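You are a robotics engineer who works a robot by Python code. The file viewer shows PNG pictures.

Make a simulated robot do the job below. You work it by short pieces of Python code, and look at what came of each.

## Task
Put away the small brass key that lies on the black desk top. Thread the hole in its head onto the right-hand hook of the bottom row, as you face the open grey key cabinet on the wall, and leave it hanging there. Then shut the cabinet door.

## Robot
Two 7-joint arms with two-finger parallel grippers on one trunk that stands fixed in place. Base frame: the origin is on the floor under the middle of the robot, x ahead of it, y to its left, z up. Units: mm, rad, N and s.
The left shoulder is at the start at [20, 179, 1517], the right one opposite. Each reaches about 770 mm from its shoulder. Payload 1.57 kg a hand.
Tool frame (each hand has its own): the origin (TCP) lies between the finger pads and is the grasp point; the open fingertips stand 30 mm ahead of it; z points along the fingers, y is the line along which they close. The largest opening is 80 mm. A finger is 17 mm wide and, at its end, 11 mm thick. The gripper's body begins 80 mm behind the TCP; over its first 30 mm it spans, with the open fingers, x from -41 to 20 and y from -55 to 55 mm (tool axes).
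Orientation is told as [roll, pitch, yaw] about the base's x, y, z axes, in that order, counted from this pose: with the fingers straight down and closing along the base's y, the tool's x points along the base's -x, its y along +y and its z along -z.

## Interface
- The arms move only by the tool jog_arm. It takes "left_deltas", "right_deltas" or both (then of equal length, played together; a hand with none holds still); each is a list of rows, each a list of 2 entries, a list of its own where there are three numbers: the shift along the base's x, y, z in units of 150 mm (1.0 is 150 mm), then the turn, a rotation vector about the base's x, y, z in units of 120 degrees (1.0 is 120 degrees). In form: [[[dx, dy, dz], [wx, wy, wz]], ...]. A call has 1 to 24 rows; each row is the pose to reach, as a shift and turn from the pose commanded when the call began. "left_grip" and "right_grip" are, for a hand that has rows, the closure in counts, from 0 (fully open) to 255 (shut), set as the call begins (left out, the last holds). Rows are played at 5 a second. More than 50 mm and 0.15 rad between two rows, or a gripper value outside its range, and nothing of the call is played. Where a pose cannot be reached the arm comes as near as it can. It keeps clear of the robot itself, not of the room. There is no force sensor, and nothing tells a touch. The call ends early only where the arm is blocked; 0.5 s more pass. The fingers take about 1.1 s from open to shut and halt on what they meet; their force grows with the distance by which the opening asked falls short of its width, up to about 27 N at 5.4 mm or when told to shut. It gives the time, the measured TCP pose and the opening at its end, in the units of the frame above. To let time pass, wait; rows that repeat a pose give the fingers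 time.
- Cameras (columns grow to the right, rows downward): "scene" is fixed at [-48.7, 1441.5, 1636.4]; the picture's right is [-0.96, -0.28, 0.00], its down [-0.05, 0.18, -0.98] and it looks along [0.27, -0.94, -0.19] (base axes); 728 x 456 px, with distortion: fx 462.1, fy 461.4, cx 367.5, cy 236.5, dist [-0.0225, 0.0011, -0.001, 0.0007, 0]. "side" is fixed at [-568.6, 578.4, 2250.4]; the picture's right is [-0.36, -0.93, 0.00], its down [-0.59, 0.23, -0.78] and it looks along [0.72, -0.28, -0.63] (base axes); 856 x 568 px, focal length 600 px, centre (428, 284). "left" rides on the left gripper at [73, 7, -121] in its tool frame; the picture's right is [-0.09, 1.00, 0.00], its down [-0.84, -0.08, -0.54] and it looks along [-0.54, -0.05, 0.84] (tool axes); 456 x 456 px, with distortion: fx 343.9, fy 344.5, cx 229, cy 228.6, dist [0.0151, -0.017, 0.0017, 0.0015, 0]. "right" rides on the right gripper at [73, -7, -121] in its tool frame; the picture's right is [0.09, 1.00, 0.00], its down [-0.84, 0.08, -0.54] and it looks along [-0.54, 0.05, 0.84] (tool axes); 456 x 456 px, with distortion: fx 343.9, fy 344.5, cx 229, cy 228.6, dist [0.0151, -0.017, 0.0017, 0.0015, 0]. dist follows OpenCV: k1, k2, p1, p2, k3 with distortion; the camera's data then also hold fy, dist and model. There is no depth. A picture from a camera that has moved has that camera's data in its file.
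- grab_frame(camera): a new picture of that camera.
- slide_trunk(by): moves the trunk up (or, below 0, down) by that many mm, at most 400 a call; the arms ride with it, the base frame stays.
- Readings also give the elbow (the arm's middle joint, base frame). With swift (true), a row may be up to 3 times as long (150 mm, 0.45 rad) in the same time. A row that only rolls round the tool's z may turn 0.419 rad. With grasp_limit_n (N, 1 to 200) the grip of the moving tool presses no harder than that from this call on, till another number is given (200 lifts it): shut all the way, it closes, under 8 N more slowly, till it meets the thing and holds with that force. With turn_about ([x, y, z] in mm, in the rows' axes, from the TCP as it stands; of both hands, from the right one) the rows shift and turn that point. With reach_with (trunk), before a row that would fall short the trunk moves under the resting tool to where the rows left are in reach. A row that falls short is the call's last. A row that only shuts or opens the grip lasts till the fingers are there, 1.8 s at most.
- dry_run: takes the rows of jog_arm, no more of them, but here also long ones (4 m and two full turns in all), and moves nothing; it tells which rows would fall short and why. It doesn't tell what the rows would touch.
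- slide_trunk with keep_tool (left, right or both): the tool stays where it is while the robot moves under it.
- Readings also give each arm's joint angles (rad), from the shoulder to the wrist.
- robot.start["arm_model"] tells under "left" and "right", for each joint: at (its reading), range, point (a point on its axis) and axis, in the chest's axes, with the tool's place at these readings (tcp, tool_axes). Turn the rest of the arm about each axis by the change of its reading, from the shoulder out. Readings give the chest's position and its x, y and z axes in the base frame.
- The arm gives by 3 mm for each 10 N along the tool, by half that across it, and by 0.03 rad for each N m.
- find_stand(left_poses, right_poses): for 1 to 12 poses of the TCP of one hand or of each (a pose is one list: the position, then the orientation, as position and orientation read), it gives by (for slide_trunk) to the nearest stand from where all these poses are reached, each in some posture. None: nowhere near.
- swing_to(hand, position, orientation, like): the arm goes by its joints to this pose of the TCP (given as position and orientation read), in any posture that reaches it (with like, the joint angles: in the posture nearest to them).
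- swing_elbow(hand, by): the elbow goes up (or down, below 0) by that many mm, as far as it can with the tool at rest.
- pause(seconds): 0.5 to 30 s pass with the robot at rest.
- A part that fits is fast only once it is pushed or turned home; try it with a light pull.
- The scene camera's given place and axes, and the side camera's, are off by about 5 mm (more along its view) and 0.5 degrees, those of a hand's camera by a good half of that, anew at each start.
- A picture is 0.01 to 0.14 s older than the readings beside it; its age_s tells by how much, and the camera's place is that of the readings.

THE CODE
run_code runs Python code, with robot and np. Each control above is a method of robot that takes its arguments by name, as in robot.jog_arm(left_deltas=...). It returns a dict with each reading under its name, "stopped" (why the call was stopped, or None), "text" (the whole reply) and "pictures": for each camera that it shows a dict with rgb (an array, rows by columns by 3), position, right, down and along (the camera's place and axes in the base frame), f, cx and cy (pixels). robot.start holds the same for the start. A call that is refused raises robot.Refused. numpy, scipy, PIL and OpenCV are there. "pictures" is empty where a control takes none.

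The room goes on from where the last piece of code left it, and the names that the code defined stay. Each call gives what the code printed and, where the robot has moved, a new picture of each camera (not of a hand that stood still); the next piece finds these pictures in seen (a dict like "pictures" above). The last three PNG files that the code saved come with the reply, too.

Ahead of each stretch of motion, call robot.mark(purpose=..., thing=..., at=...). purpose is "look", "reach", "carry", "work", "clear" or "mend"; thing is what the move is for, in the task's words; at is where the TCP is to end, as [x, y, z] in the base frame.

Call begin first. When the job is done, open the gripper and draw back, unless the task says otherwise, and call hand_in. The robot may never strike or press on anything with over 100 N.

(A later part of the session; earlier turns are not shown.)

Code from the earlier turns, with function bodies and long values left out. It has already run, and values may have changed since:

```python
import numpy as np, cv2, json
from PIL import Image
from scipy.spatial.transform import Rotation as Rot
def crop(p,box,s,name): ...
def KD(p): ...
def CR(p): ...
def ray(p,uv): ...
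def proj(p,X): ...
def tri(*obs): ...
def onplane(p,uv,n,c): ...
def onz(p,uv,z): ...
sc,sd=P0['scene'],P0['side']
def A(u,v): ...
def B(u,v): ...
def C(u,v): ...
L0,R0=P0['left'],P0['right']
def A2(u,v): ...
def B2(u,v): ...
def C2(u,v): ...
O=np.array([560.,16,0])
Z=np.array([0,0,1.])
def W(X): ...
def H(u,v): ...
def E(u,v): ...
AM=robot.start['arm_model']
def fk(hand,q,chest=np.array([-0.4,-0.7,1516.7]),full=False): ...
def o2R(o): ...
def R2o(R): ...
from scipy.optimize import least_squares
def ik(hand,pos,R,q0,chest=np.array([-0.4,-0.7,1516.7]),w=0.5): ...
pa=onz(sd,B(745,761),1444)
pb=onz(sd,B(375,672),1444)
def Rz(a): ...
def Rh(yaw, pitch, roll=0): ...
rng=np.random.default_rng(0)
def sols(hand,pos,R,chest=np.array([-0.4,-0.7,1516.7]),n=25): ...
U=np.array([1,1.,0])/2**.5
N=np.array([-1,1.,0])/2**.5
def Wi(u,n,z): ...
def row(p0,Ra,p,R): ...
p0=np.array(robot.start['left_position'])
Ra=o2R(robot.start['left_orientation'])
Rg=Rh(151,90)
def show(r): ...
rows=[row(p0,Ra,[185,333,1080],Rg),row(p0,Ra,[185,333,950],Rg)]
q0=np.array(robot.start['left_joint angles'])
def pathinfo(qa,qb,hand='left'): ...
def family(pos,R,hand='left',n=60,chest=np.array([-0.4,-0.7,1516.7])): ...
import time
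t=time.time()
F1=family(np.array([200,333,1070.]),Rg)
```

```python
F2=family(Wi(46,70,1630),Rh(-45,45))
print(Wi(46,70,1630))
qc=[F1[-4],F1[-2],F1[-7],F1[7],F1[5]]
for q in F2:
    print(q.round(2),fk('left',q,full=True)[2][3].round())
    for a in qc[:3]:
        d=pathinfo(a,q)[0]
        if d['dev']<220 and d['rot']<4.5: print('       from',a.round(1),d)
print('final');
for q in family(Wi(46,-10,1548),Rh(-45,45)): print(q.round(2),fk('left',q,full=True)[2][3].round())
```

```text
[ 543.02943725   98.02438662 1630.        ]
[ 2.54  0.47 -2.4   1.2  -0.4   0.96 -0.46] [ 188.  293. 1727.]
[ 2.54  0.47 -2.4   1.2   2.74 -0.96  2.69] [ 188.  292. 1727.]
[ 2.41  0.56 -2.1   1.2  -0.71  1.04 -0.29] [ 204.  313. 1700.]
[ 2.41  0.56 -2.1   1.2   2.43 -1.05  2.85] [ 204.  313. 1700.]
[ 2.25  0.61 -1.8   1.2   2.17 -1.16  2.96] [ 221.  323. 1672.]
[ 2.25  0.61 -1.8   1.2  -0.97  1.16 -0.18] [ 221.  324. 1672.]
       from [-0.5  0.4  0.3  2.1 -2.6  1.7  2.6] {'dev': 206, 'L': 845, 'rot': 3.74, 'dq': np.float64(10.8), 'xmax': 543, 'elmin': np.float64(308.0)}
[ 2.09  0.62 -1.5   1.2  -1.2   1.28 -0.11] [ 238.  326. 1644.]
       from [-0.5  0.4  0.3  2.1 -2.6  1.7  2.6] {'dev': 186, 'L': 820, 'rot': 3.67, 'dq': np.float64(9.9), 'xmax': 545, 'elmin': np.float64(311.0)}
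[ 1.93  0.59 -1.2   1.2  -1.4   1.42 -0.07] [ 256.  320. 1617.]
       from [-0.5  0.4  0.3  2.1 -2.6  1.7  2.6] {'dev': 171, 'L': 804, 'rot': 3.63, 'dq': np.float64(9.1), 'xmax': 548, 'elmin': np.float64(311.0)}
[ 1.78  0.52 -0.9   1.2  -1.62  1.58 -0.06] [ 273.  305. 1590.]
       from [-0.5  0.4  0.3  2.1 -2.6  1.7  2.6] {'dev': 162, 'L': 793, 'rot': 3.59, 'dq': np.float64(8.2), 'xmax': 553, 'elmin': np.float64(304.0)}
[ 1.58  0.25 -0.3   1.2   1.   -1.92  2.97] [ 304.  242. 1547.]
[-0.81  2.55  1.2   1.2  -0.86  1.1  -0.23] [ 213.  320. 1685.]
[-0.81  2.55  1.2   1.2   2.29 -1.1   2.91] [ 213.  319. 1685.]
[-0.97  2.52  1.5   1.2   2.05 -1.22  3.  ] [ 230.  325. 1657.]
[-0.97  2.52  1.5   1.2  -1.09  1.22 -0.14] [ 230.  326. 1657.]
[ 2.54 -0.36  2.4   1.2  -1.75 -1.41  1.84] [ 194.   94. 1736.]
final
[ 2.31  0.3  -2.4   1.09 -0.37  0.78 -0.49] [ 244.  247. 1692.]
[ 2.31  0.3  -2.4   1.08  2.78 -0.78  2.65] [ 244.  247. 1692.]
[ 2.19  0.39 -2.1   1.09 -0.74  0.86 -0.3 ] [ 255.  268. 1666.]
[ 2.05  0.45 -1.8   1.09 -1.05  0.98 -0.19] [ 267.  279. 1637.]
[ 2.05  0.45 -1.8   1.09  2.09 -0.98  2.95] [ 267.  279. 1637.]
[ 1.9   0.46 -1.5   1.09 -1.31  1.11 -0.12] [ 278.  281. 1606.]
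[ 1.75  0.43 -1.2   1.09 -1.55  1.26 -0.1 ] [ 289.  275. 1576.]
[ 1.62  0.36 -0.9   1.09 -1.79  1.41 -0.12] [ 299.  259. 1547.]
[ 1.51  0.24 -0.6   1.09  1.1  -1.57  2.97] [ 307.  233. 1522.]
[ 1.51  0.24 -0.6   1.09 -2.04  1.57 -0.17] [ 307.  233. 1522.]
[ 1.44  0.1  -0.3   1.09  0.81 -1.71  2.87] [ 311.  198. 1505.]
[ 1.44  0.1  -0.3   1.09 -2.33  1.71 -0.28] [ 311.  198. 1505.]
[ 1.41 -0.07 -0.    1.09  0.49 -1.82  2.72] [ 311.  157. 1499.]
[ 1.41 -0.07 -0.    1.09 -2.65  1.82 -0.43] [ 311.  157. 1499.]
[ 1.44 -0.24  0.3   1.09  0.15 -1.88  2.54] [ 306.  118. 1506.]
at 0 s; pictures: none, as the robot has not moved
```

```python
F1b=family(np.array([195,333,1040.]),Rg)
F2b=family(Wi(46,50,1600),Rh(-45,45))+family(Wi(46,50,1600),Rh(-45,45))
res=[]
for a in F1b:
    d1=pathinfo(q0,a)[0]
    for b in F2b:
        d2=pathinfo(a,b)[0]
        res.append((d1['L']+d2['L']+150*(d1['rot']+d2['rot']),a,b,d1,d2))
res.sort(key=lambda r:r[0])
last=None
for r in res[:40]:
    if last is not None and abs(r[0]-last)<2: continue
    last=r[0]
    print(round(r[0]),r[1].round(2),r[2].round(2),[(r[i]['dev'],r[i]['L'],r[i]['rot']) for i in (3,4)])
```

```text
2326 [ 1.05 -0.37  2.1   1.98  2.36  1.2   0.73] [ 2.48 -0.4   2.4   1.23  1.45  1.36 -1.33] [(206, 827, 1.13), (149, 792, 3.58)]
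2371 [ 1.3  -0.17  2.4   1.98  2.28  0.96  0.47] [ 2.48 -0.4   2.4   1.23  1.45  1.36 -1.33] [(217, 840, 1.35), (152, 796, 3.55)]
2614 [ 1.05 -0.37  2.1   1.98  2.36  1.2   0.73] [ 2.48 -0.4   2.4   1.23 -1.69 -1.36  1.81] [(206, 827, 1.13), (272, 1021, 3.98)]
2649 [ 1.3  -0.17  2.4   1.98  2.28  0.96  0.47] [ 2.48 -0.4   2.4   1.23 -1.69 -1.36  1.81] [(217, 840, 1.35), (273, 1014, 3.95)]
3132 [ 1.05 -0.37  2.1   1.98  2.36  1.2   0.73] [ 1.51  0.22 -0.3   1.23 -2.19  1.87 -0.19] [(206, 827, 1.13), (425, 1386, 5.0)]
3232 [ 1.05 -0.37  2.1   1.98 -0.78 -1.2  -2.41] [ 2.48 -0.4   2.4   1.23 -1.69 -1.36  1.81] [(290, 953, 6.95), (149, 792, 2.96)]
3244 [ 1.05 -0.37  2.1   1.98  2.36  1.2   0.73] [ 1.59  0.38 -0.6   1.23 -1.91  1.69 -0.09] [(206, 827, 1.13), (464, 1504, 4.96)]
3302 [ 1.3  -0.17  2.4   1.98  2.28  0.96  0.47] [ 1.51  0.22 -0.3   1.23 -2.19  1.87 -0.19] [(217, 840, 1.35), (485, 1488, 5.14)]
3376 [ 1.05 -0.37  2.1   1.98  2.36  1.2   0.73] [ 1.71  0.5  -0.9   1.23 -1.67  1.52 -0.06] [(206, 827, 1.13), (499, 1631, 4.99)]
3388 [-0.01 -0.29  0.9   1.98 -0.17 -1.74 -1.46] [ 2.48 -0.4   2.4   1.23 -1.69 -1.36  1.81] [(336, 1086, 6.89), (152, 812, 3.04)]
3400 [-0.01 -0.29  0.9   1.98 -0.17 -1.74 -1.46] [ 1.51  0.22 -0.3   1.23  0.95 -1.87  2.96] [(336, 1086, 6.89), (156, 804, 3.18)]
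3408 [ 1.3  -0.17  2.4   1.98  2.28  0.96  0.47] [ 1.59  0.38 -0.6   1.23 -1.91  1.69 -0.09] [(217, 840, 1.35), (526, 1609, 5.04)]
3423 [ 1.05 -0.37  2.1   1.98  2.36  1.2   0.73] [ 1.51  0.22 -0.3   1.23  0.95 -1.87  2.96] [(206, 827, 1.13), (478, 1603, 5.49)]
3434 [-0.25 -0.03  0.6   1.98  0.12 -1.76 -1.08] [ 1.51  0.22 -0.3   1.23  0.95 -1.87  2.96] [(344, 1155, 6.84), (154, 799, 3.03)]
3516 [ 1.05 -0.37  2.1   1.98  2.36  1.2   0.73] [ 1.86  0.58 -1.2   1.23 -1.45  1.36 -0.06] [(206, 827, 1.13), (530, 1759, 5.07)]
3529 [ 1.3  -0.17  2.4   1.98  2.28  0.96  0.47] [ 1.71  0.5  -0.9   1.23 -1.67  1.52 -0.06] [(217, 840, 1.35), (564, 1735, 5.01)]
3542 [ 1.05 -0.37  2.1   1.98 -0.78 -1.2  -2.41] [ 2.48 -0.4   2.4   1.23  1.45  1.36 -1.33] [(290, 953, 6.95), (250, 913, 4.22)]
3576 [-0.45  0.37  0.3   1.98  0.45 -1.62 -0.61] [ 1.51  0.22 -0.3   1.23  0.95 -1.87  2.96] [(351, 1322, 6.76), (152, 796, 2.96)]
3580 [-0.53  0.83 -0.    1.98 -2.43  1.34  2.94] [ 1.51  0.22 -0.3   1.23 -2.19  1.87 -0.19] [(218, 1305, 6.33), (155, 799, 3.51)]
3586 [-0.53  0.83 -0.    1.98 -2.43  1.34  2.94] [ 1.71  0.5  -0.9   1.23 -1.67  1.52 -0.06] [(218, 1305, 6.33), (152, 796, 3.57)]
at 0 s; pictures: none, as the robot has not moved
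```

```python
def ikj3(pos,R,qg,j3,hand='left',chest=np.array([-0.4,-0.7,1516.7])):
    rg=np.array(AM[hand]['range'])
    def f(x):
        q=np.insert(x,2,j3);p,Rt=fk(hand,q,chest);return np.r_[p-pos,200*Rot.from_matrix(Rt@R.T).as_rotvec()]
    s=least_squares(f,np.delete(qg,2),bounds=(np.delete(rg[:,0],2),np.delete(rg[:,1],2)))
    return np.insert(s.x,2,j3),np.linalg.norm(s.fun)
G=np.array([-0.45,0.44,0.3,2.07,-2.62,1.69,2.6])
for pos in ([200,333,1080],[215,345,1080],[190,333,950]):
  for j3 in (0.1,0.25,0.4):
    q,e=ikj3(np.array(pos,float),Rg,G,j3);print(pos,q.round(2),round(e,1),pathinfo(q0,q)[0])
qG,_=ikj3(np.array([200,333,1080.]),Rg,G,0.3)
for s in np.linspace(0,1,16):
    p,R,pts=fk('left',q0+(qG-q0)*s,full=True)
    print(round(s,2),'tip',(p+30*R[:,2]).round(),W(p+30*R[:,2]).round(),'cam',W(p+R@[73,7,-121]).round(),'wr',pts[5].round(),'el',pts[3].round(),R[:,2].round(1))
```

```text
[200, 333, 1080] [-0.56  0.86  0.1   2.1  -2.37  1.45  2.97] 0.0 {'dev': 187, 'L': 1216, 'rot': 6.29, 'dq': np.float64(11.4), 'xmax': 427, 'elmin': np.float64(106.0)}
[200, 333, 1080] [-0.49  0.57  0.25  2.1  -2.52  1.65  2.73] 0.0 {'dev': 189, 'L': 1136, 'rot': 6.24, 'dq': np.float64(10.6), 'xmax': 426, 'elmin': np.float64(106.0)}
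[200, 333, 1080] [-0.39  0.29  0.4   2.1  -2.72  1.81  2.45] 0.0 {'dev': 200, 'L': 1100, 'rot': 6.21, 'dq': np.float64(9.9), 'xmax': 436, 'elmin': np.float64(106.0)}
[215, 345, 1080] [-0.5   0.86  0.1   2.04 -2.35  1.47  2.92] 0.0 {'dev': 186, 'L': 1215, 'rot': 6.28, 'dq': np.float64(11.2), 'xmax': 433, 'elmin': np.float64(106.0)}
[215, 345, 1080] [-0.43  0.59  0.25  2.04 -2.5   1.66  2.7 ] 0.0 {'dev': 188, 'L': 1139, 'rot': 6.24, 'dq': np.float64(10.5), 'xmax': 432, 'elmin': np.float64(106.0)}
[215, 345, 1080] [-0.33  0.33  0.4   2.04 -2.71  1.81  2.44] 0.0 {'dev': 199, 'L': 1103, 'rot': 6.2, 'dq': np.float64(9.8), 'xmax': 442, 'elmin': np.float64(106.0)}
[190, 333, 950] [-0.4   0.44  0.1   1.64 -2.68  1.27  2.57] 0.0 {'dev': 281, 'L': 1398, 'rot': 6.36, 'dq': np.float64(10.5), 'xmax': 521, 'elmin': np.float64(106.0)}
[190, 333, 950] [-0.37  0.28  0.25  1.64 -2.78  1.34  2.41] 0.0 {'dev': 283, 'L': 1361, 'rot': 6.33, 'dq': np.float64(10.0), 'xmax': 522, 'elmin': np.float64(106.0)}
[190, 333, 950] [-0.33  0.15  0.4   1.63 -2.86  1.38  2.24] 3.8 {'dev': 286, 'L': 1333, 'rot': 6.3, 'dq': np.float64(9.5), 'xmax': 523, 'elmin': np.float64(106.0)}
0.0 tip [ 276.  289. 1674.] [  -8.  394. 1674.] cam [ -54.  450. 1825.] wr [ 276.  289. 1914.] el [ 132.  106. 1777.] [-0. -0. -1.]
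0.07 tip [ 240.  341. 1627.] [   3.  456. 1627.] cam [ -20.  454. 1793.] wr [ 324.  332. 1852.] el [ 184.  123. 1752.] [-0.3  0.  -0.9]
0.13 tip [ 192.  373. 1608.] [  -7.  512. 1608.] cam [   7.  455. 1764.] wr [ 353.  370. 1786.] el [ 231.  139. 1715.] [-0.7  0.  -0.7]
0.2 tip [ 151.  387. 1617.] [ -27.  552. 1617.] cam [  29.  449. 1738.] wr [ 366.  401. 1722.] el [ 268.  155. 1669.] [-0.9 -0.1 -0.4]
0.27 tip [ 131.  383. 1648.] [ -44.  563. 1648.] cam [  49.  438. 1710.] wr [ 366.  427. 1664.] el [ 295.  171. 1616.] [-1.  -0.2 -0.1]
0.33 tip [ 142.  366. 1684.] [ -48.  544. 1684.] cam [  68.  422. 1678.] wr [ 357.  446. 1614.] el [ 309.  186. 1558.] [-0.9 -0.3  0.3]
0.4 tip [ 184.  340. 1710.] [ -36.  495. 1710.] cam [  86.  405. 1638.] wr [ 343.  459. 1574.] el [ 311.  202. 1498.] [-0.7 -0.5  0.6]
0.47 tip [ 251.  312. 1710.] [ -10.  428. 1710.] cam [ 101.  390. 1589.] wr [ 328.  465. 1542.] el [ 299.  216. 1439.] [-0.3 -0.6  0.7]
0.53 tip [ 326.  285. 1675.] [  24.  356. 1675.] cam [ 110.  381. 1533.] wr [ 315.  464. 1515.] el [ 276.  231. 1385.] [ 0.  -0.7  0.7]
0.6 tip [ 393.  265. 1604.] [  58.  294. 1604.] cam [ 112.  381. 1471.] wr [ 305.  457. 1491.] el [ 241.  245. 1337.] [ 0.4 -0.8  0.5]
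0.67 tip [ 437.  254. 1504.] [  81.  255. 1504.] cam [ 106.  390. 1407.] wr [ 298.  445. 1465.] el [ 197.  258. 1298.] [ 0.6 -0.8  0.2]
0.73 tip [ 448.  254. 1389.] [  89.  248. 1389.] cam [  90.  410. 1347.] wr [ 290.  429. 1436.] el [ 147.  271. 1270.] [ 0.7 -0.7 -0.2]
0.8 tip [ 423.  264. 1274.] [  79.  273. 1274.] cam [  66.  439. 1294.] wr [ 280.  408. 1403.] el [  92.  284. 1254.] [ 0.6 -0.6 -0.5]
0.87 tip [ 367.  283. 1174.] [  52.  326. 1174.] cam [  34.  474. 1252.] wr [ 263.  385. 1366.] el [  36.  296. 1249.] [ 0.4 -0.4 -0.8]
0.93 tip [ 289.  307. 1098.] [  14.  398. 1098.] cam [  -3.  512. 1220.] wr [ 237.  359. 1327.] el [ -19.  308. 1257.] [ 0.2 -0.2 -1. ]
1.0 tip [ 200.  333. 1050.] [ -30.  479. 1050.] cam [ -44.  551. 1201.] wr [ 200.  333. 1290.] el [ -70.  319. 1276.] [-0.  0. -1.]
at 0 s; pictures: none, as the robot has not moved
```

```python
pos=np.array([213,328,1078.]);qG,e=ikj3(pos,Rg,G,0.25);print(qG.round(2),e,pathinfo(q0,qG)[0])
robot.mark(purpose='reach',thing='small brass key',at=[192,333,950])
r=robot.swing_to(hand='left',position=pos.tolist(),orientation=R2o(Rg).tolist(),like=qG.tolist())
show(r)
LOG=[]
def snap(cam='left',n=1):
    g=robot.grab_frame(camera=cam);p=g['pictures'][cam]
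    if n>1:
        acc=p['rgb'].astype(float)
        for i in range(n-1): acc+=robot.grab_frame(camera=cam)['pictures'][cam]['rgb']
        p=dict(p);p['rgb']=(acc/n).round().astype(np.uint8)
    p=dict(p);p['read']={k:v for k,v in g.items() if k not in('pictures','text')}
    LOG.append(p);return p
```

```text
[-0.41  0.5   0.25  2.07 -2.59  1.71  2.67] 5.553509475803647e-13 {'dev': 193, 'L': 1135, 'rot': 6.23, 'dq': np.float64(10.4), 'xmax': 435, 'elmin': np.float64(106.0)}
time: 12.2
left_position: [212.9, 328.5, 1078.0]
left_orientation: [0.002, 0.002, -0.508]
left_width: 80.1
left_joint angles: [-0.415, 0.496, 0.248, 2.075, -2.592, 1.712, 2.677]
left_elbow: [-57.6, 326.7, 1273.5]
right_position: [337.4, -25.3, 1703.9]
right_orientation: [0.0, -0.002, 0.0]
right_width: 80.0
right_joint angles: [2.714, 0.045, -2.183, 0.871, -0.415, 2.012, -2.423]
right_elbow: [158.3, -169.1, 1774.7]
trunk travel left (down, up): [-570.0, 0.0]
chest position: [-0.4, -0.7, 1516.6]
chest axes: [[1.0, 0.0, 0.0], [0.0, 1.0, 0.0], [0.0, 0.0, 1.0]]
at 12 s; pictures: scene, left, side
```

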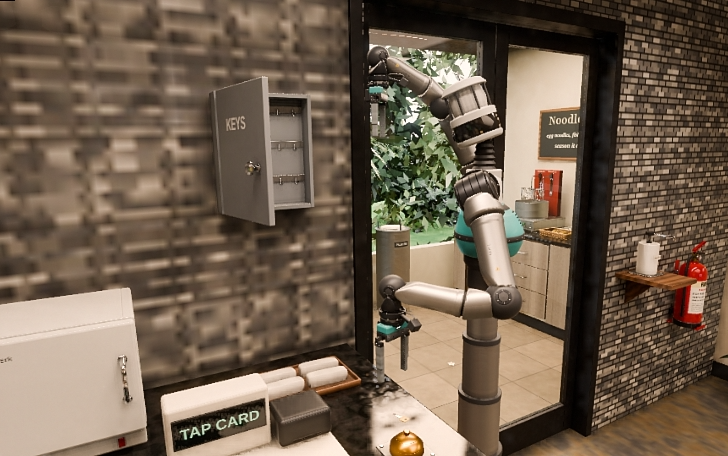

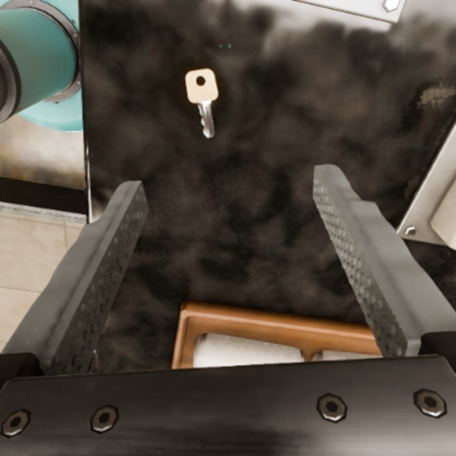

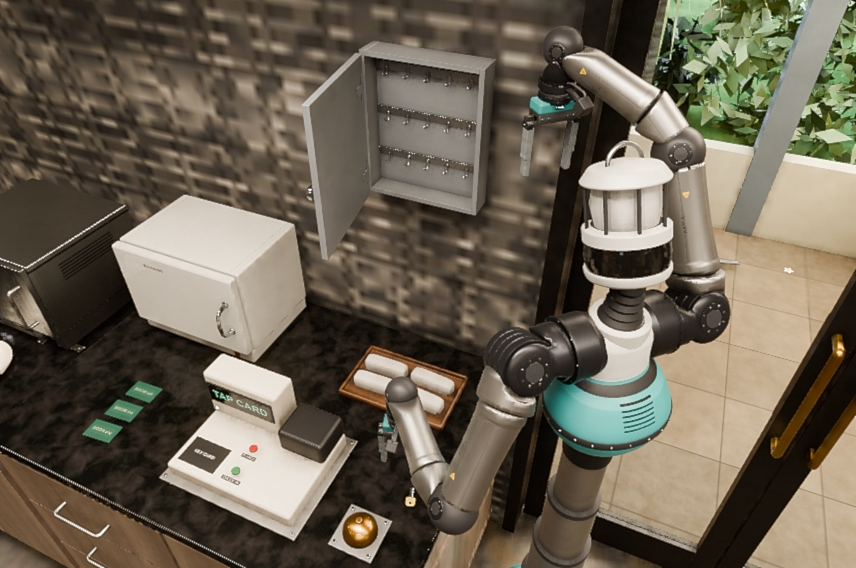

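```python
L1=snap('left',6);S1=snap('side',6)
print(L1['read'],{k:v for k,v in L1.items() if k not in('rgb','read')})
crop(L1,(165,55,245,150),10,'a.png')
crop(L1,(100,150,400,260),3.4,'b.png')
crop(S1,(350,35,505,225),6,'c.png')
```

```text
{'stopped': None, 'taken': ''} {'position': array([ 152.1,  368.3, 1200.4]), 'right': array([0.5636, 0.826 , 0.0015]), 'down': array([ 0.6939, -0.4744,  0.5417]), 'along': array([ 0.4482, -0.3042, -0.8405]), 'f': 343.9, 'cx': 229.0, 'cy': 228.6, 'fy': 344.5, 'dist': array([ 0.0151, -0.017 ,  0.0017,  0.0015,  0.    ]), 'model': 'radial', 'age_s': 0.03}
at 12 s; pictures: a.png, b.png, c.png
```

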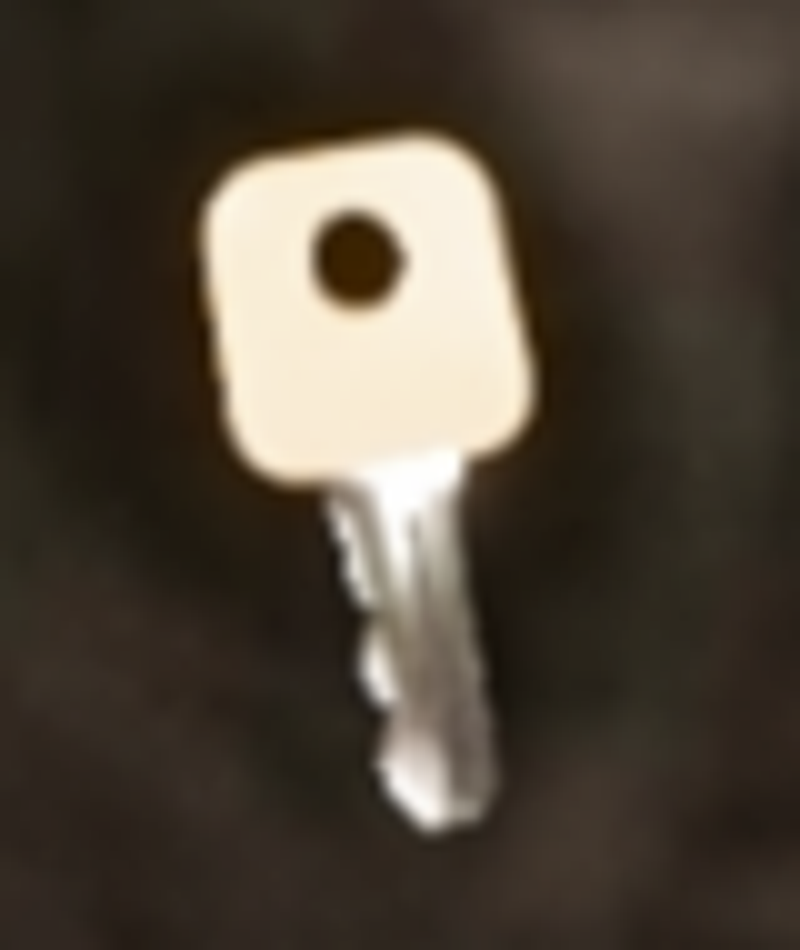

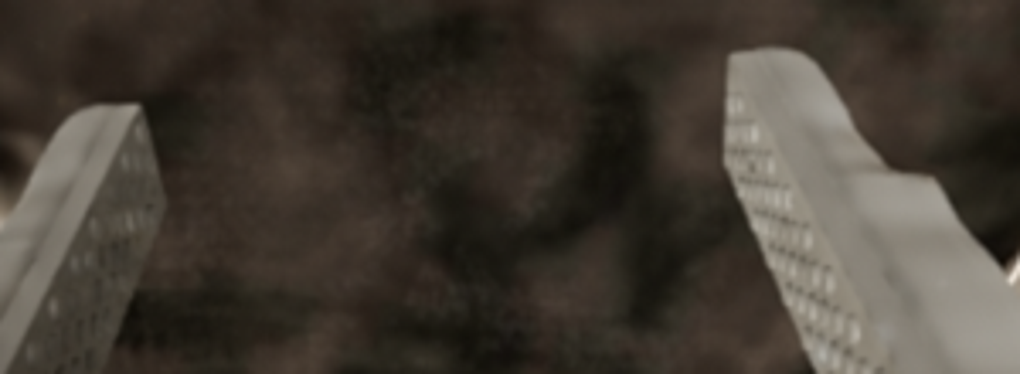

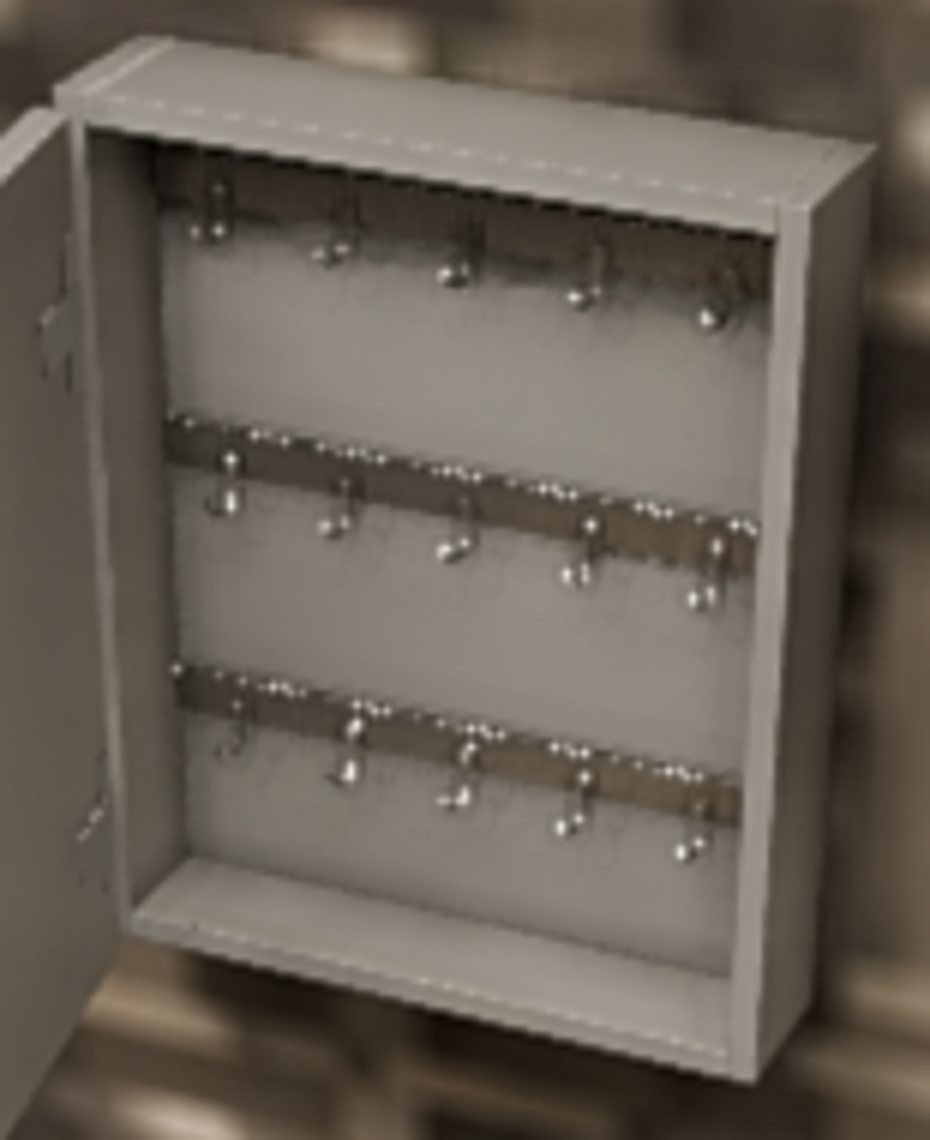

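```python
L1['tp']=np.array(r['left_position']);L1['tR']=o2R(r['left_orientation'])
print('cam in tool',L1['tR'].T@(L1['position']-L1['tp']), (L1['tR'].T@CR(L1)).T.round(4))
def K1(u,v): return (165+u/10-.5,55+v/10-.5)
print('hole',tri((L1,K1(357,260)),(sd,C(541,377)),(sc,A2(620,319))))
print('tip',tri((L1,K1(437,828)),(L0,B2(345,33))))
crop(L1,(370,190,456,260),10,'b.png')
crop(L0,(265,75,305,110),20,'c.png')
def keyfit(p,z,box,thr=150):
    s=8;im=cv2.resize(p['rgb'][box[1]:box[3],box[0]:box[2]],None,fx=s,fy=s,interpolation=cv2.INTER_CUBIC).astype(int)
    m=((im[...,0]>thr)).astype(np.uint8)
    cs,hh=cv2.findContours(m,cv2.RETR_CCOMP,cv2.CHAIN_APPROX_NONE)
    out=[]
    for c in sorted(cs,key=cv2.contourArea,reverse=True)[:3]:
        uv=(c[:,0,:]+.5)/s-.5+box[:2];out.append((uv,np.array([onz(p,q,z) for q in uv[::3]])))
    return out
def ortho(p,c,z,half=40,res=0.1,yaw=0):
    g=np.arange(-half,half,res);a,b=np.meshgrid(g,g);ex=Rz(yaw)@[0,1,0];ey=Rz(yaw)@[1,0,0]
    X=np.array([c[0],c[1],z])+a[...,None]*ex+b[...,None]*ey
    uv=proj(p,X.reshape(-1,3)).reshape(len(g),len(g),2).astype(np.float32)
    return cv2.remap(p['rgb'],uv[...,0],uv[...,1],cv2.INTER_CUBIC)
for z in (910,920,930):
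    h=onz(L1,K1(357,260),z);a=onz(L1,K1(203,250),z);b=onz(L1,K1(233,430),z);c=onz(L1,K1(497,200),z);d=onz(L1,K1(533,380),z)
    print(z,h.round(1),np.degrees(np.arctan2(*(b-a)[[1,0]])),np.degrees(np.arctan2(*(d-c)[[1,0]])),np.linalg.norm(a-c))
Image.fromarray(ortho(L1,onz(L1,K1(367,310),920),920,yaw=-29)).save('a.png')
```

```text
cam in tool [  72.72672228    5.44352825 -122.2441486 ] [[-9.060e-02  9.958e-01  3.000e-04]
 [-8.360e-01 -7.590e-02 -5.435e-01]
 [-5.413e-01 -4.940e-02  8.393e-01]]
hole (array([179.8, 330. , 916.5]), [6.5, 11.6, 10.7])
tip (array([214.1, 307.3, 936.6]), [0.4, 0.4])
910 [179.8 322.4 910. ] -27.991043971367457 -23.283122185371372 23.439393976103226
920 [178.9 324.  920. ] -27.991043971367308 -23.283122185371337 22.63225231025946
930 [177.9 325.6 930. ] -27.99104397136761 -23.283122185371298 21.825110644415652
at 12 s; pictures: b.png, c.png, a.png
```

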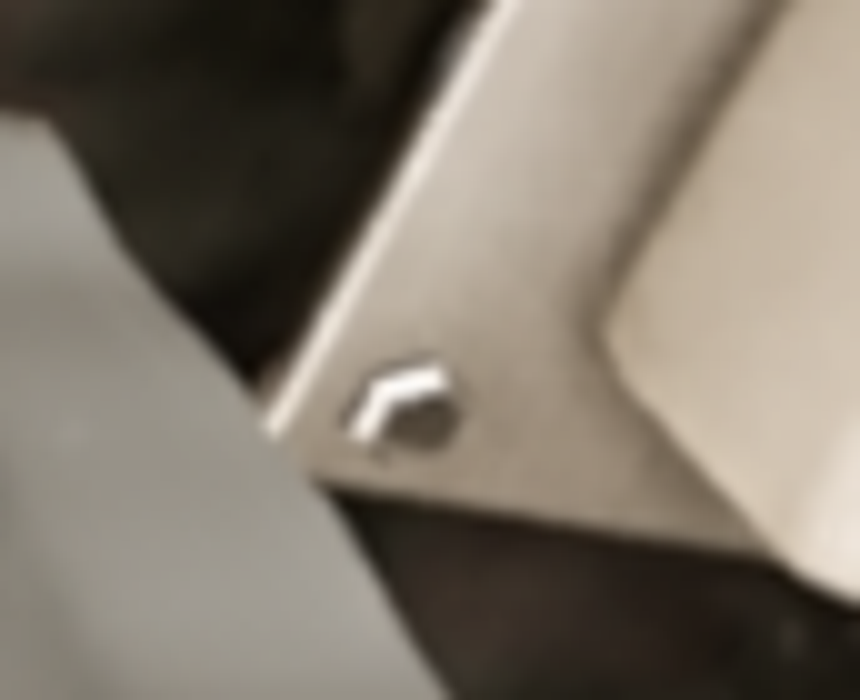

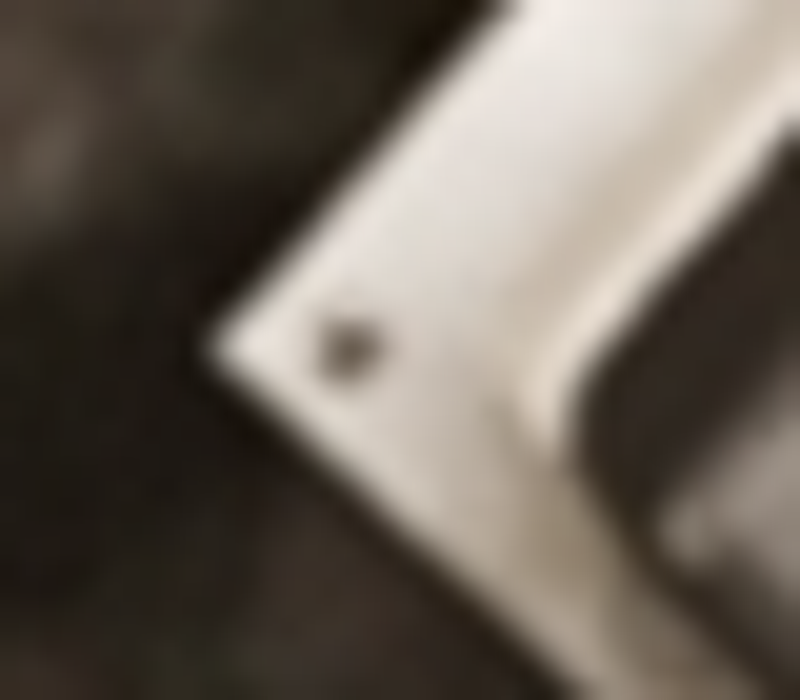

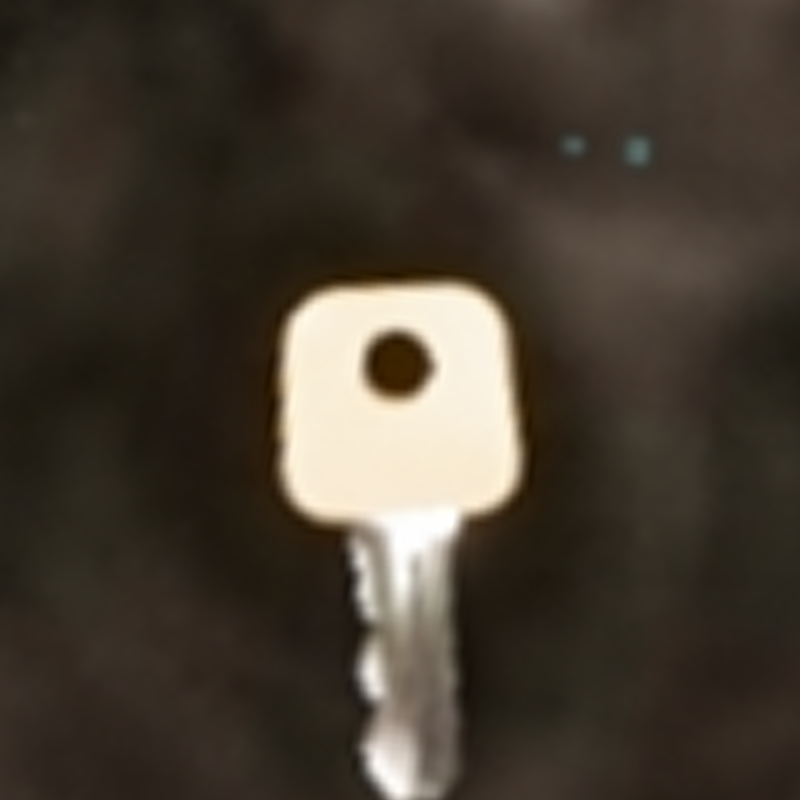

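```python
s1=(370+42.2-.5,190+41.6-.5);s0=(265+17.5-.5,75+17.5-.5)
print(tri((L1,s1),(L0,s0)),tri((L1,s1),(L0,s0),(R0,C2(567,218))),tri((L1,s1),(R0,C2(567,218))))
print('tray',tri((L1,(182,302.5)),(L0,B2(195,245))),tri((L1,(182,302.5)),(R0,C2(341,144))))
print('bell plate screw',tri((L1,(391,4)),(L0,B2(550,2))),tri((L1,(391,4)),(sd,C(395,494))))
print(fk('left',r['left_joint angles'])[0],R2o(fk('left',r['left_joint angles'])[1]))
for nm,X in [('a+',[8.5,40,30]),('a-',[8.5,-40,30]),('b+',[-8.5,40,30]),('b-',[-8.5,-40,30])]:
    Rt=CR(L1)@(np.array([[-0.0906,0.9958,0],[-0.836,-0.0765,-0.5435],[-0.5413,-0.0494,0.8393]]))
    print(nm,proj(L1,L1['position']+Rt@(np.array(X)-[73,7,-121])))
print([(100+u/3.4-.5,150+v/3.4-.5) for u,v in [(730,53),(140,103),(724,165),(165,203)]])
```

```text
(array([394.5, 410.1, 930.5]), [0.1, 0.1]) (array([392.4, 410.1, 933.9]), [1.0, 1.3, 1.2]) (array([391.3, 410. , 934.7]), [0.7, 0.7])
tray (array([347.2, 174.4, 928.9]), [0.5, 0.5]) (array([346.5, 177.3, 932.3]), [2.2, 2.2])
bell plate screw (array([209.5, 455.2, 936.8]), [0.2, 0.2]) (array([177.2, 426.7, 953.8]), [34.3, 34.3])
[ 212.57912817  327.80484774 1078.26524116] [ 0.00397668  0.00250493 -0.50536472]
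a+ [312.37194082 162.53746224]
a- [143.16450536 177.06875571]
b+ [310.95849151 195.09373239]
b- [150.77434574 208.06715983]
[(314.2058823529412, 165.08823529411765), (140.6764705882353, 179.79411764705884), (312.44117647058823, 198.02941176470588), (148.02941176470588, 209.2058823529412)]
at 12 s; pictures: none, as the robot has not moved
```

```python
CMD={'p':np.array([213,328,1078.]),'R':Rg.copy()}
from scipy.spatial.transform import Slerp
def mkrows(poses): return [row(CMD['p'],CMD['R'],p,R) for p,R in poses]
def line(p,R,n,p0=None,R0_=None,ease=True):
    p0=CMD['p'] if p0 is None else p0;R0_=CMD['R'] if R0_ is None else R0_
    w=Rot.from_matrix(R@R0_.T).as_rotvec();out=[]
    for i in range(1,n+1):
        s=i/n
        if ease: s=0.5*s+0.5*(3*s*s-2*s**3)
        out.append((p0+(np.array(p,float)-p0)*s,Rot.from_rotvec(w*s).as_matrix()@R0_))
    return out
def play(poses,grip=None,**kw):
    global r
    a=dict(left_deltas=mkrows(poses),**kw)
    if grip is not None: a['left_grip']=int(grip)
    r=robot.jog_arm(**a)
    CMD['p'],CMD['R']=np.array(poses[-1][0],float),poses[-1][1]
    print('stopped',r['stopped'],'| cmd',CMD['p'].round(1),R2o(CMD['R']).round(3))
    print('\n'.join(l for l in r['text'].split('\n') if not l.startswith(('right','chest axes','trunk'))))
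    return r
def look(n=6):
    p=snap('left',n);p['tp']=np.array(r['left_position']);p['tR']=o2R(r['left_orientation']);p['q']=r['left_joint angles'];p['w']=r['left_width'];p['cp']=CMD['p'].copy();p['cR']=CMD['R'].copy();return p
L1['q']=r['left_joint angles'];L1['w']=80.1;L1['cp']=CMD['p'].copy();L1['cR']=Rg
Rg2=Rh(180-26.5,90)
ps=line([182,323.5,989],Rg2,5)
print(robot.dry_run(left_deltas=mkrows(ps+[(np.array([182,323.5,950]),Rg2)]))['text'])
play(ps,grip=128)
L2=look()
crop(L2,(150,90,310,250),6,'a.png')
```

```text
every row is in reach
stopped None | cmd [182.  323.5 989. ] [ 0.     0.    -0.463]
time: 13.6
left_position: [181.7, 323.6, 989.1]
left_orientation: [-0.002, 0.006, -0.463]
left_width: 40.0
left_joint angles: [-0.476, 0.398, 0.183, 1.84, -2.702, 1.419, 2.618]
left_elbow: [-80.8, 297.9, 1267.0]
left joints allow a turn about the tool's z of: [6.283, -0.524]
chest position: [-0.4, -0.8, 1516.6]
at 14 s; pictures: scene, left, side, a.png
```

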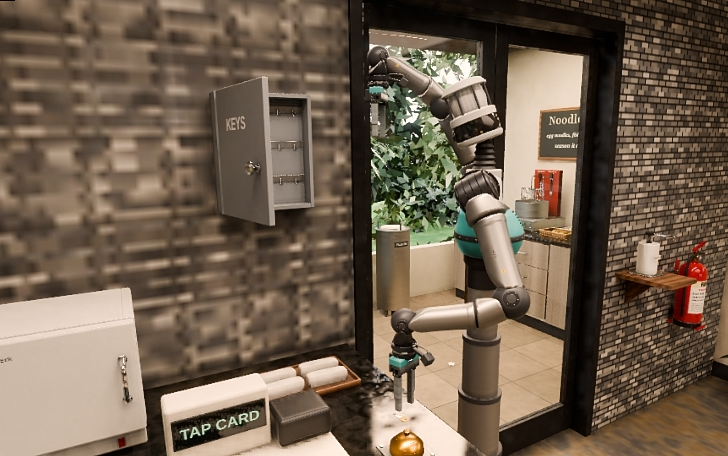

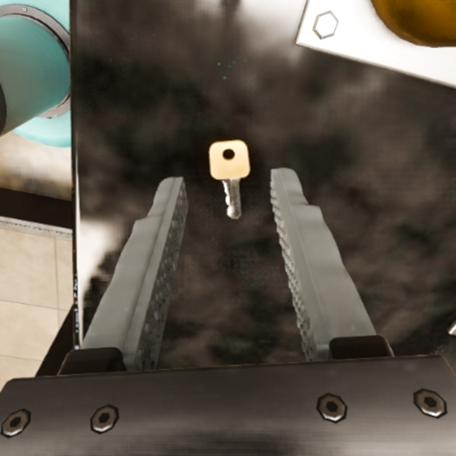

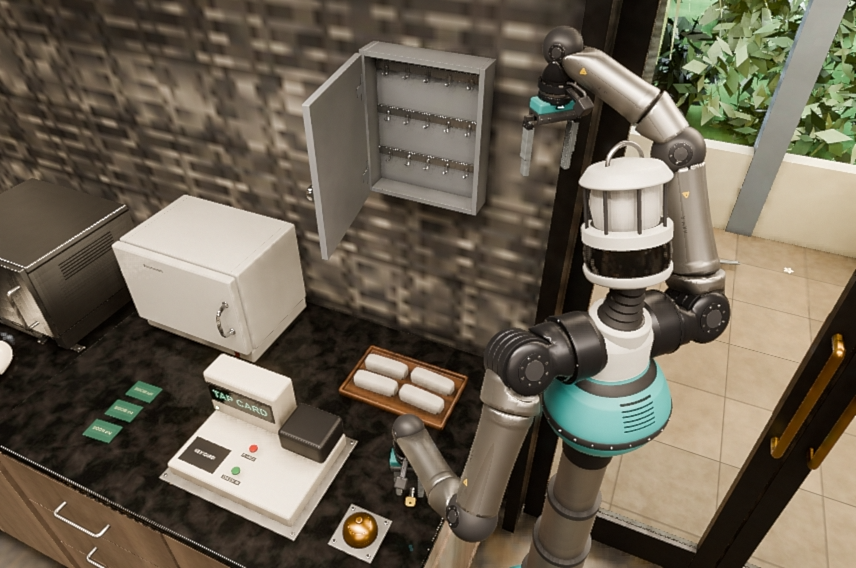

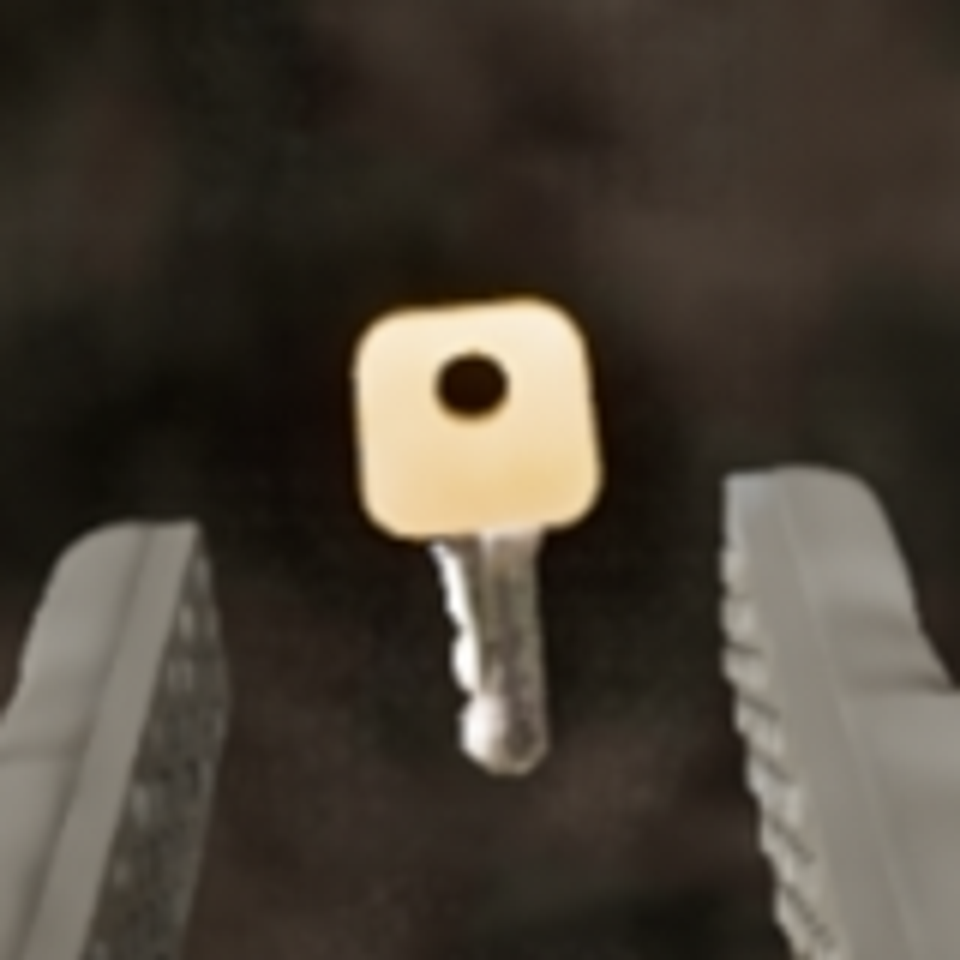

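```python
for p in (L1,L2): print('cam in tool',(p['tR'].T@(p['position']-p['tp'])).round(2), (p['tR'].T@CR(p)).T.round(4)[2], 'cmd',(p['cR'].T@(p['position']-p['cp'])).round(2),(p['cR'].T@CR(p)).T.round(4)[2])
print(r['pictures'].keys(), [ (k,v) for k,v in r['pictures'].get('left',{}).items() if k!='rgb'])
for i in range(3):
    g=robot.grab_frame(camera='left')['pictures']['left'];print(g['position'],g['along'])
def holefit(p,uv0,rad,thr=None):
    s=10;x0,y0=int(uv0[0]-rad),int(uv0[1]-rad);n=int(2*rad)+1
    im=cv2.resize(p['rgb'][y0:y0+n,x0:x0+n,0],None,fx=s,fy=s,interpolation=cv2.INTER_CUBIC)
    thr=thr or (int(im.max())+int(im[n*s//2,n*s//2]))/2
    lab=cv2.connectedComponents((im<thr).astype(np.uint8))[1];m=(lab==lab[n*s//2,n*s//2]).astype(np.uint8)
    c=max(cv2.findContours(m,cv2.RETR_EXTERNAL,cv2.CHAIN_APPROX_NONE)[0],key=len);e=cv2.fitEllipse(c)
    return np.array([(e[0][0]+.5)/s-.5+x0,(e[0][1]+.5)/s-.5+y0]),np.array(e[1])/s
h1=holefit(L1,(200.2,80.5),8);h2=holefit(L2,(228.2,153.7),9);print(h1,h2)
print(tri((L1,h1[0]),(L2,h2[0])))
from PIL import ImageDraw
def multi(items,name,s=12):
    ims=[Image.fromarray(p['rgb']).crop(b).resize(((b[2]-b[0])*s,(b[3]-b[1])*s),Image.BICUBIC) for p,b in items]
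    Wd=sum(i.width for i in ims);o=Image.new('RGB',(Wd,max(i.height for i in ims)));x=0
    for i in ims:o.paste(i,(x,0));x+=i.width
    o.save(name)
def gam(p,g=0.6):
    q=dict(p);q['rgb']=(255*(p['rgb']/255.)**g).astype(np.uint8);return q
multi([(gam(L1),(130,160,155,220)),(gam(L2),(170,160,195,220)),(gam(L2),(262,160,287,220)),(gam(L1),(305,160,330,220))],'a.png')
multi([(L1,(375,0,410,30)),(L2,(290,5,345,55))],'b.png')
```

```text
cam in tool [  72.73    5.44 -122.24] [-0.5413 -0.0494  0.8393] cmd [  72.8     5.72 -122.4 ] [-0.5395 -0.0488  0.8405]
cam in tool [  73.04    7.81 -122.28] [-0.5411 -0.0499  0.8396] cmd [  72.62    8.04 -122.8 ] [-0.5361 -0.0519  0.8427]
dict_keys([]) []
[ 120.6  363.1 1111.8] [ 0.4566 -0.2856 -0.8427]
[ 120.6  363.1 1111.8] [ 0.4566 -0.2856 -0.8427]
[ 120.6  363.1 1111.8] [ 0.4566 -0.2856 -0.8427]
(array([200.19862137,  80.50097961]), array([8.8728508 , 9.53795319])) (array([228.14032593, 153.88114471]), array([10.56937256, 11.97672272]))
(array([178.3, 325.7, 926.9]), [0.6, 0.6])
at 14 s; pictures: a.png, b.png
```

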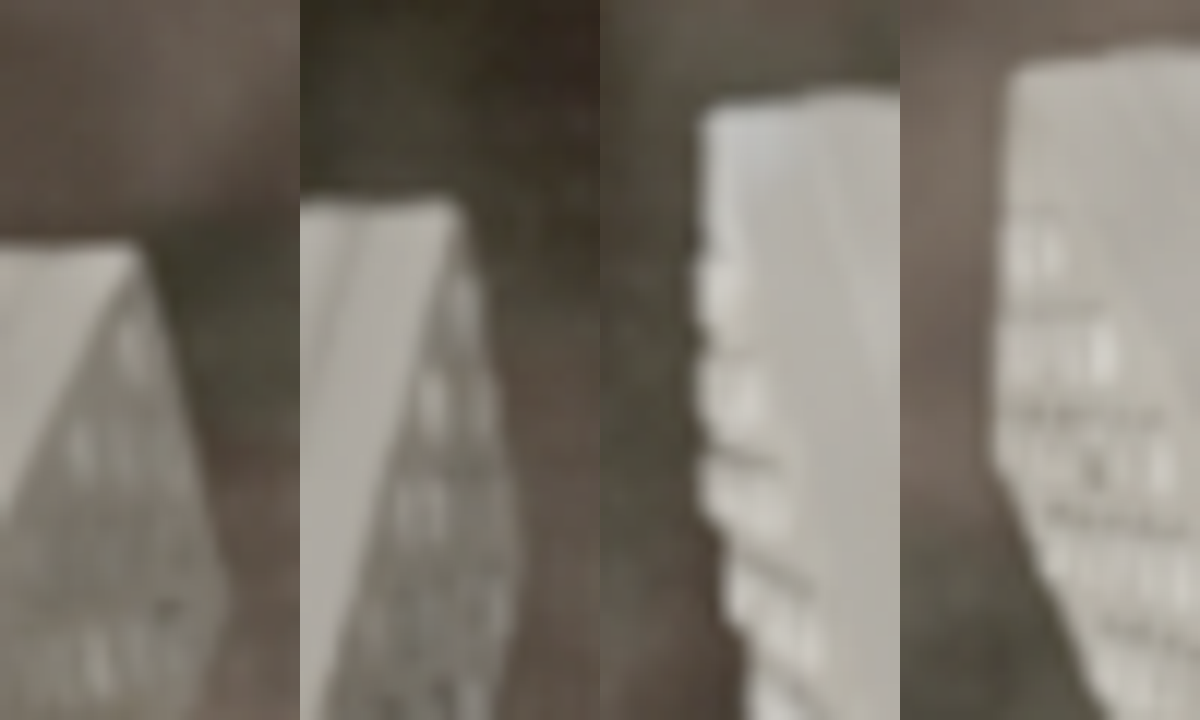

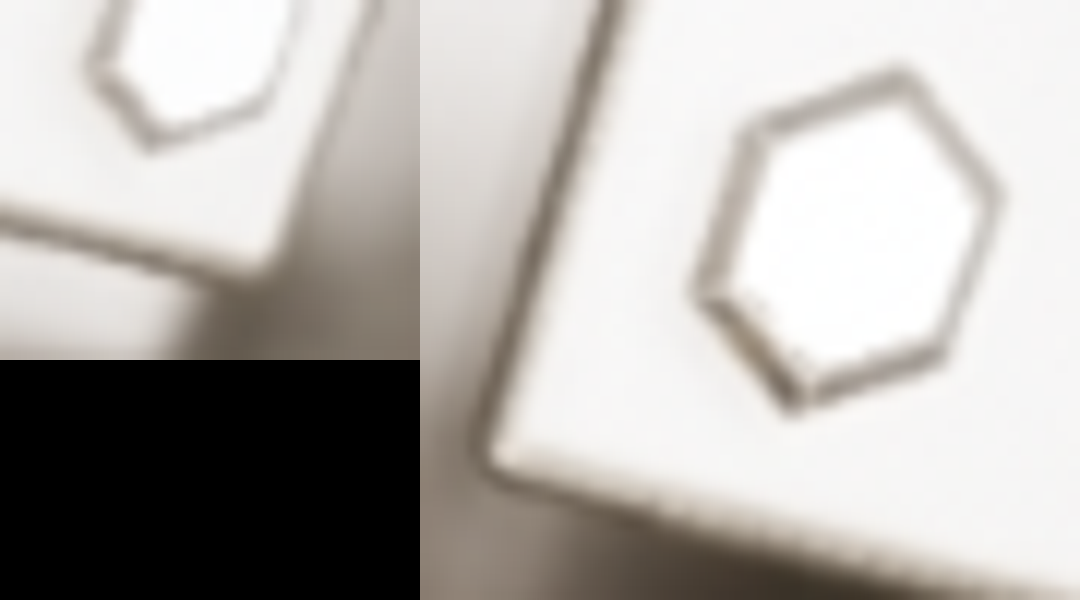

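```python
MR=np.array([[-0.0906,0.9958,0.0002],[-0.836,-0.0762,-0.5434],[-0.5412,-0.0496,0.8394]]).T
u_,_,v_=np.linalg.svd(MR);MR=u_@v_;MP=np.array([73,7,-121.])
def hp(im):
    g=np.log(im.astype(np.float32).mean(2)+10);return cv2.GaussianBlur(g,(0,0),1.5)-cv2.GaussianBlur(g,(0,0),10)
def match(pa,pb,c,z,half=150,res=0.5,win=20,srch=10,step=24,maskfn=None,thr=0.85):
    oa,ob=ortho(pa,c,z,half,res),ortho(pb,c,z,half,res);ha,hb=hp(oa),hp(ob);n=oa.shape[0];out=[]
    X=lambda i,j:np.array([c[0]-half+i*res,c[1]-half+j*res,z])
    for i in range(win+srch,n-win-srch,step):
        for j in range(win+srch,n-win-srch,step):
            ok=True
            for p in (pa,pb):
                for q in proj(p,[X(i+a,j+b) for a in(-win,win) for b in(-win,win)]):
                    if not(3<q[0]<452 and 3<q[1]<452) or maskfn(p,q): ok=False
            if not ok: continue
            m=cv2.matchTemplate(hb[i-win-srch:i+win+srch,j-win-srch:j+win+srch],ha[i-win:i+win,j-win:j+win],cv2.TM_CCOEFF_NORMED)
            a,b=np.unravel_index(m.argmax(),m.shape)
            if m[a,b]<thr or a in(0,2*srch) or b in (0,2*srch): continue
            da=(m[a-1,b]-m[a+1,b])/(2*(m[a-1,b]-2*m[a,b]+m[a+1,b]));db=(m[a,b-1]-m[a,b+1])/(2*(m[a,b-1]-2*m[a,b]+m[a,b+1]))
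            out.append((proj(pa,X(i,j)),proj(pb,X(i+a+da-srch,j+b+db-srch)),m[a,b]))
    return out,oa,ob
def mk(p,q):
    u,v=q
    if u<95 or v>345: return True
    if p is L1: return (v>175 and u<150) or (v>160 and u>308) or v>298 or (v<28 and u>290)
    return (v>170 and 195-(v-170)*0.75-45<u<192) or (v>162 and 266<u<305+(v-162)*.5) or (u>290 and v<50+(u-290)*.27)
ms,oa,ob=match(L1,L2,[220,330],924,maskfn=mk,step=16,thr=0.8)
print(len(ms))
Image.fromarray(np.hstack([gam({'rgb':oa})['rgb'],gam({'rgb':ob})['rgb']])).save('a.png')
for a,b,c_ in ms[::4]: print(a.round(),round(c_,2),tri((L1,a),(L2,b)))
```

```text
155
[125.  53.] 0.92 (array([133.4, 291.6, 924. ]), [0.7, 0.7])
[124.  70.] 0.95 (array([141.4, 283.7, 924.2]), [0.8, 0.8])
[158.  42.] 0.89 (array([141.5, 317.1, 930.8]), [0.8, 0.8])
[140.  73.] 0.96 (array([149.4, 291.8, 923.9]), [0.9, 0.9])
[182.  38.] 0.96 (array([149.1, 332.1, 928.3]), [0.6, 0.6])
[172.  62.] 0.95 (array([157.1, 316.1, 926.8]), [0.5, 0.5])
[207.  34.] 0.96 (array([156.9, 347.6, 928.4]), [0.3, 0.3])
[205.  52.] 0.99 (array([164.9, 339.6, 926.7]), [0.3, 0.3])
[194.  75.] 0.99 (array([172.9, 324.2, 927.3]), [0.7, 0.7])
[230.  48.] 0.87 (array([172.6, 355.6, 929. ]), [0.4, 0.4])
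[200.  85.] 0.99 (array([180.8, 324.1, 927.1]), [0.6, 0.6])
[236.  58.] 0.87 (array([181.1, 354.9, 922.7]), [0.1, 0.1])
[274.  29.] 0.8 (array([180.7, 386.2, 927.7]), [0.6, 0.6])
[233.  75.] 0.94 (array([189.2, 347.5, 922.8]), [0.5, 0.5])
[280.  40.] 0.84 (array([188.7, 387. , 925.8]), [0.1, 0.1])
[266.  64.] 0.89 (array([196.8, 371.1, 925.3]), [0.1, 0.1])
[211. 118.] 0.92 (array([205.3, 315.5, 922.9]), [0.7, 0.7])
[208. 132.] 0.96 (array([213.4, 307.5, 923. ]), [0.7, 0.7])
[306.  64.] 0.89 (array([212.5, 395.2, 925.8]), [0.4, 0.4])
[214. 140.] 0.96 (array([221.4, 307.4, 922.8]), [0.6, 0.6])
[311.  74.] 0.91 (array([220.6, 395.2, 925.3]), [0.3, 0.3])
[197. 163.] 0.85 (array([230.1, 283.1, 921. ]), [1.0, 1.0])
[288. 102.] 0.97 (array([228.8, 371.4, 924.6]), [0.4, 0.4])
[325.  77.] 0.96 (array([228.3, 403. , 926.4]), [0.2, 0.2])
[293. 111.] 0.99 (array([236.6, 371.5, 925. ]), [0.5, 0.5])
[330.  86.] 0.93 (array([236.2, 402.9, 926.3]), [0.2, 0.2])
[297. 119.] 0.98 (array([244.6, 371.5, 924.9]), [0.5, 0.5])
[335.  95.] 0.81 (array([244.4, 403. , 925.6]), [0.2, 0.2])
[311. 122.] 0.98 (array([252.5, 379.4, 925.1]), [0.4, 0.4])
[349.  98.] 0.84 (array([253. , 411.4, 923.8]), [0.3, 0.3])
[334. 119.] 0.98 (array([260.8, 395.4, 924.3]), [0.4, 0.4])
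[209. 206.] 0.83 (array([269.8, 267.4, 922.7]), [0.9, 0.9])
[338. 127.] 0.98 (array([268.9, 395.4, 924.2]), [0.4, 0.4])
[207. 217.] 0.84 (array([278.1, 259.1, 922.1]), [0.8, 0.8])
[342. 135.] 0.99 (array([276.9, 395.4, 924.2]), [0.4, 0.4])
[212. 223.] 0.87 (array([286.1, 259.1, 922.1]), [0.9, 0.9])
[356. 138.] 0.99 (array([285. , 403.5, 923.9]), [0.5, 0.5])
[224. 224.] 0.95 (array([294. , 267.2, 922.4]), [0.8, 0.8])
[229. 230.] 0.92 (array([301.8, 267.4, 922.9]), [0.8, 0.8])
at 14 s; pictures: a.png
```

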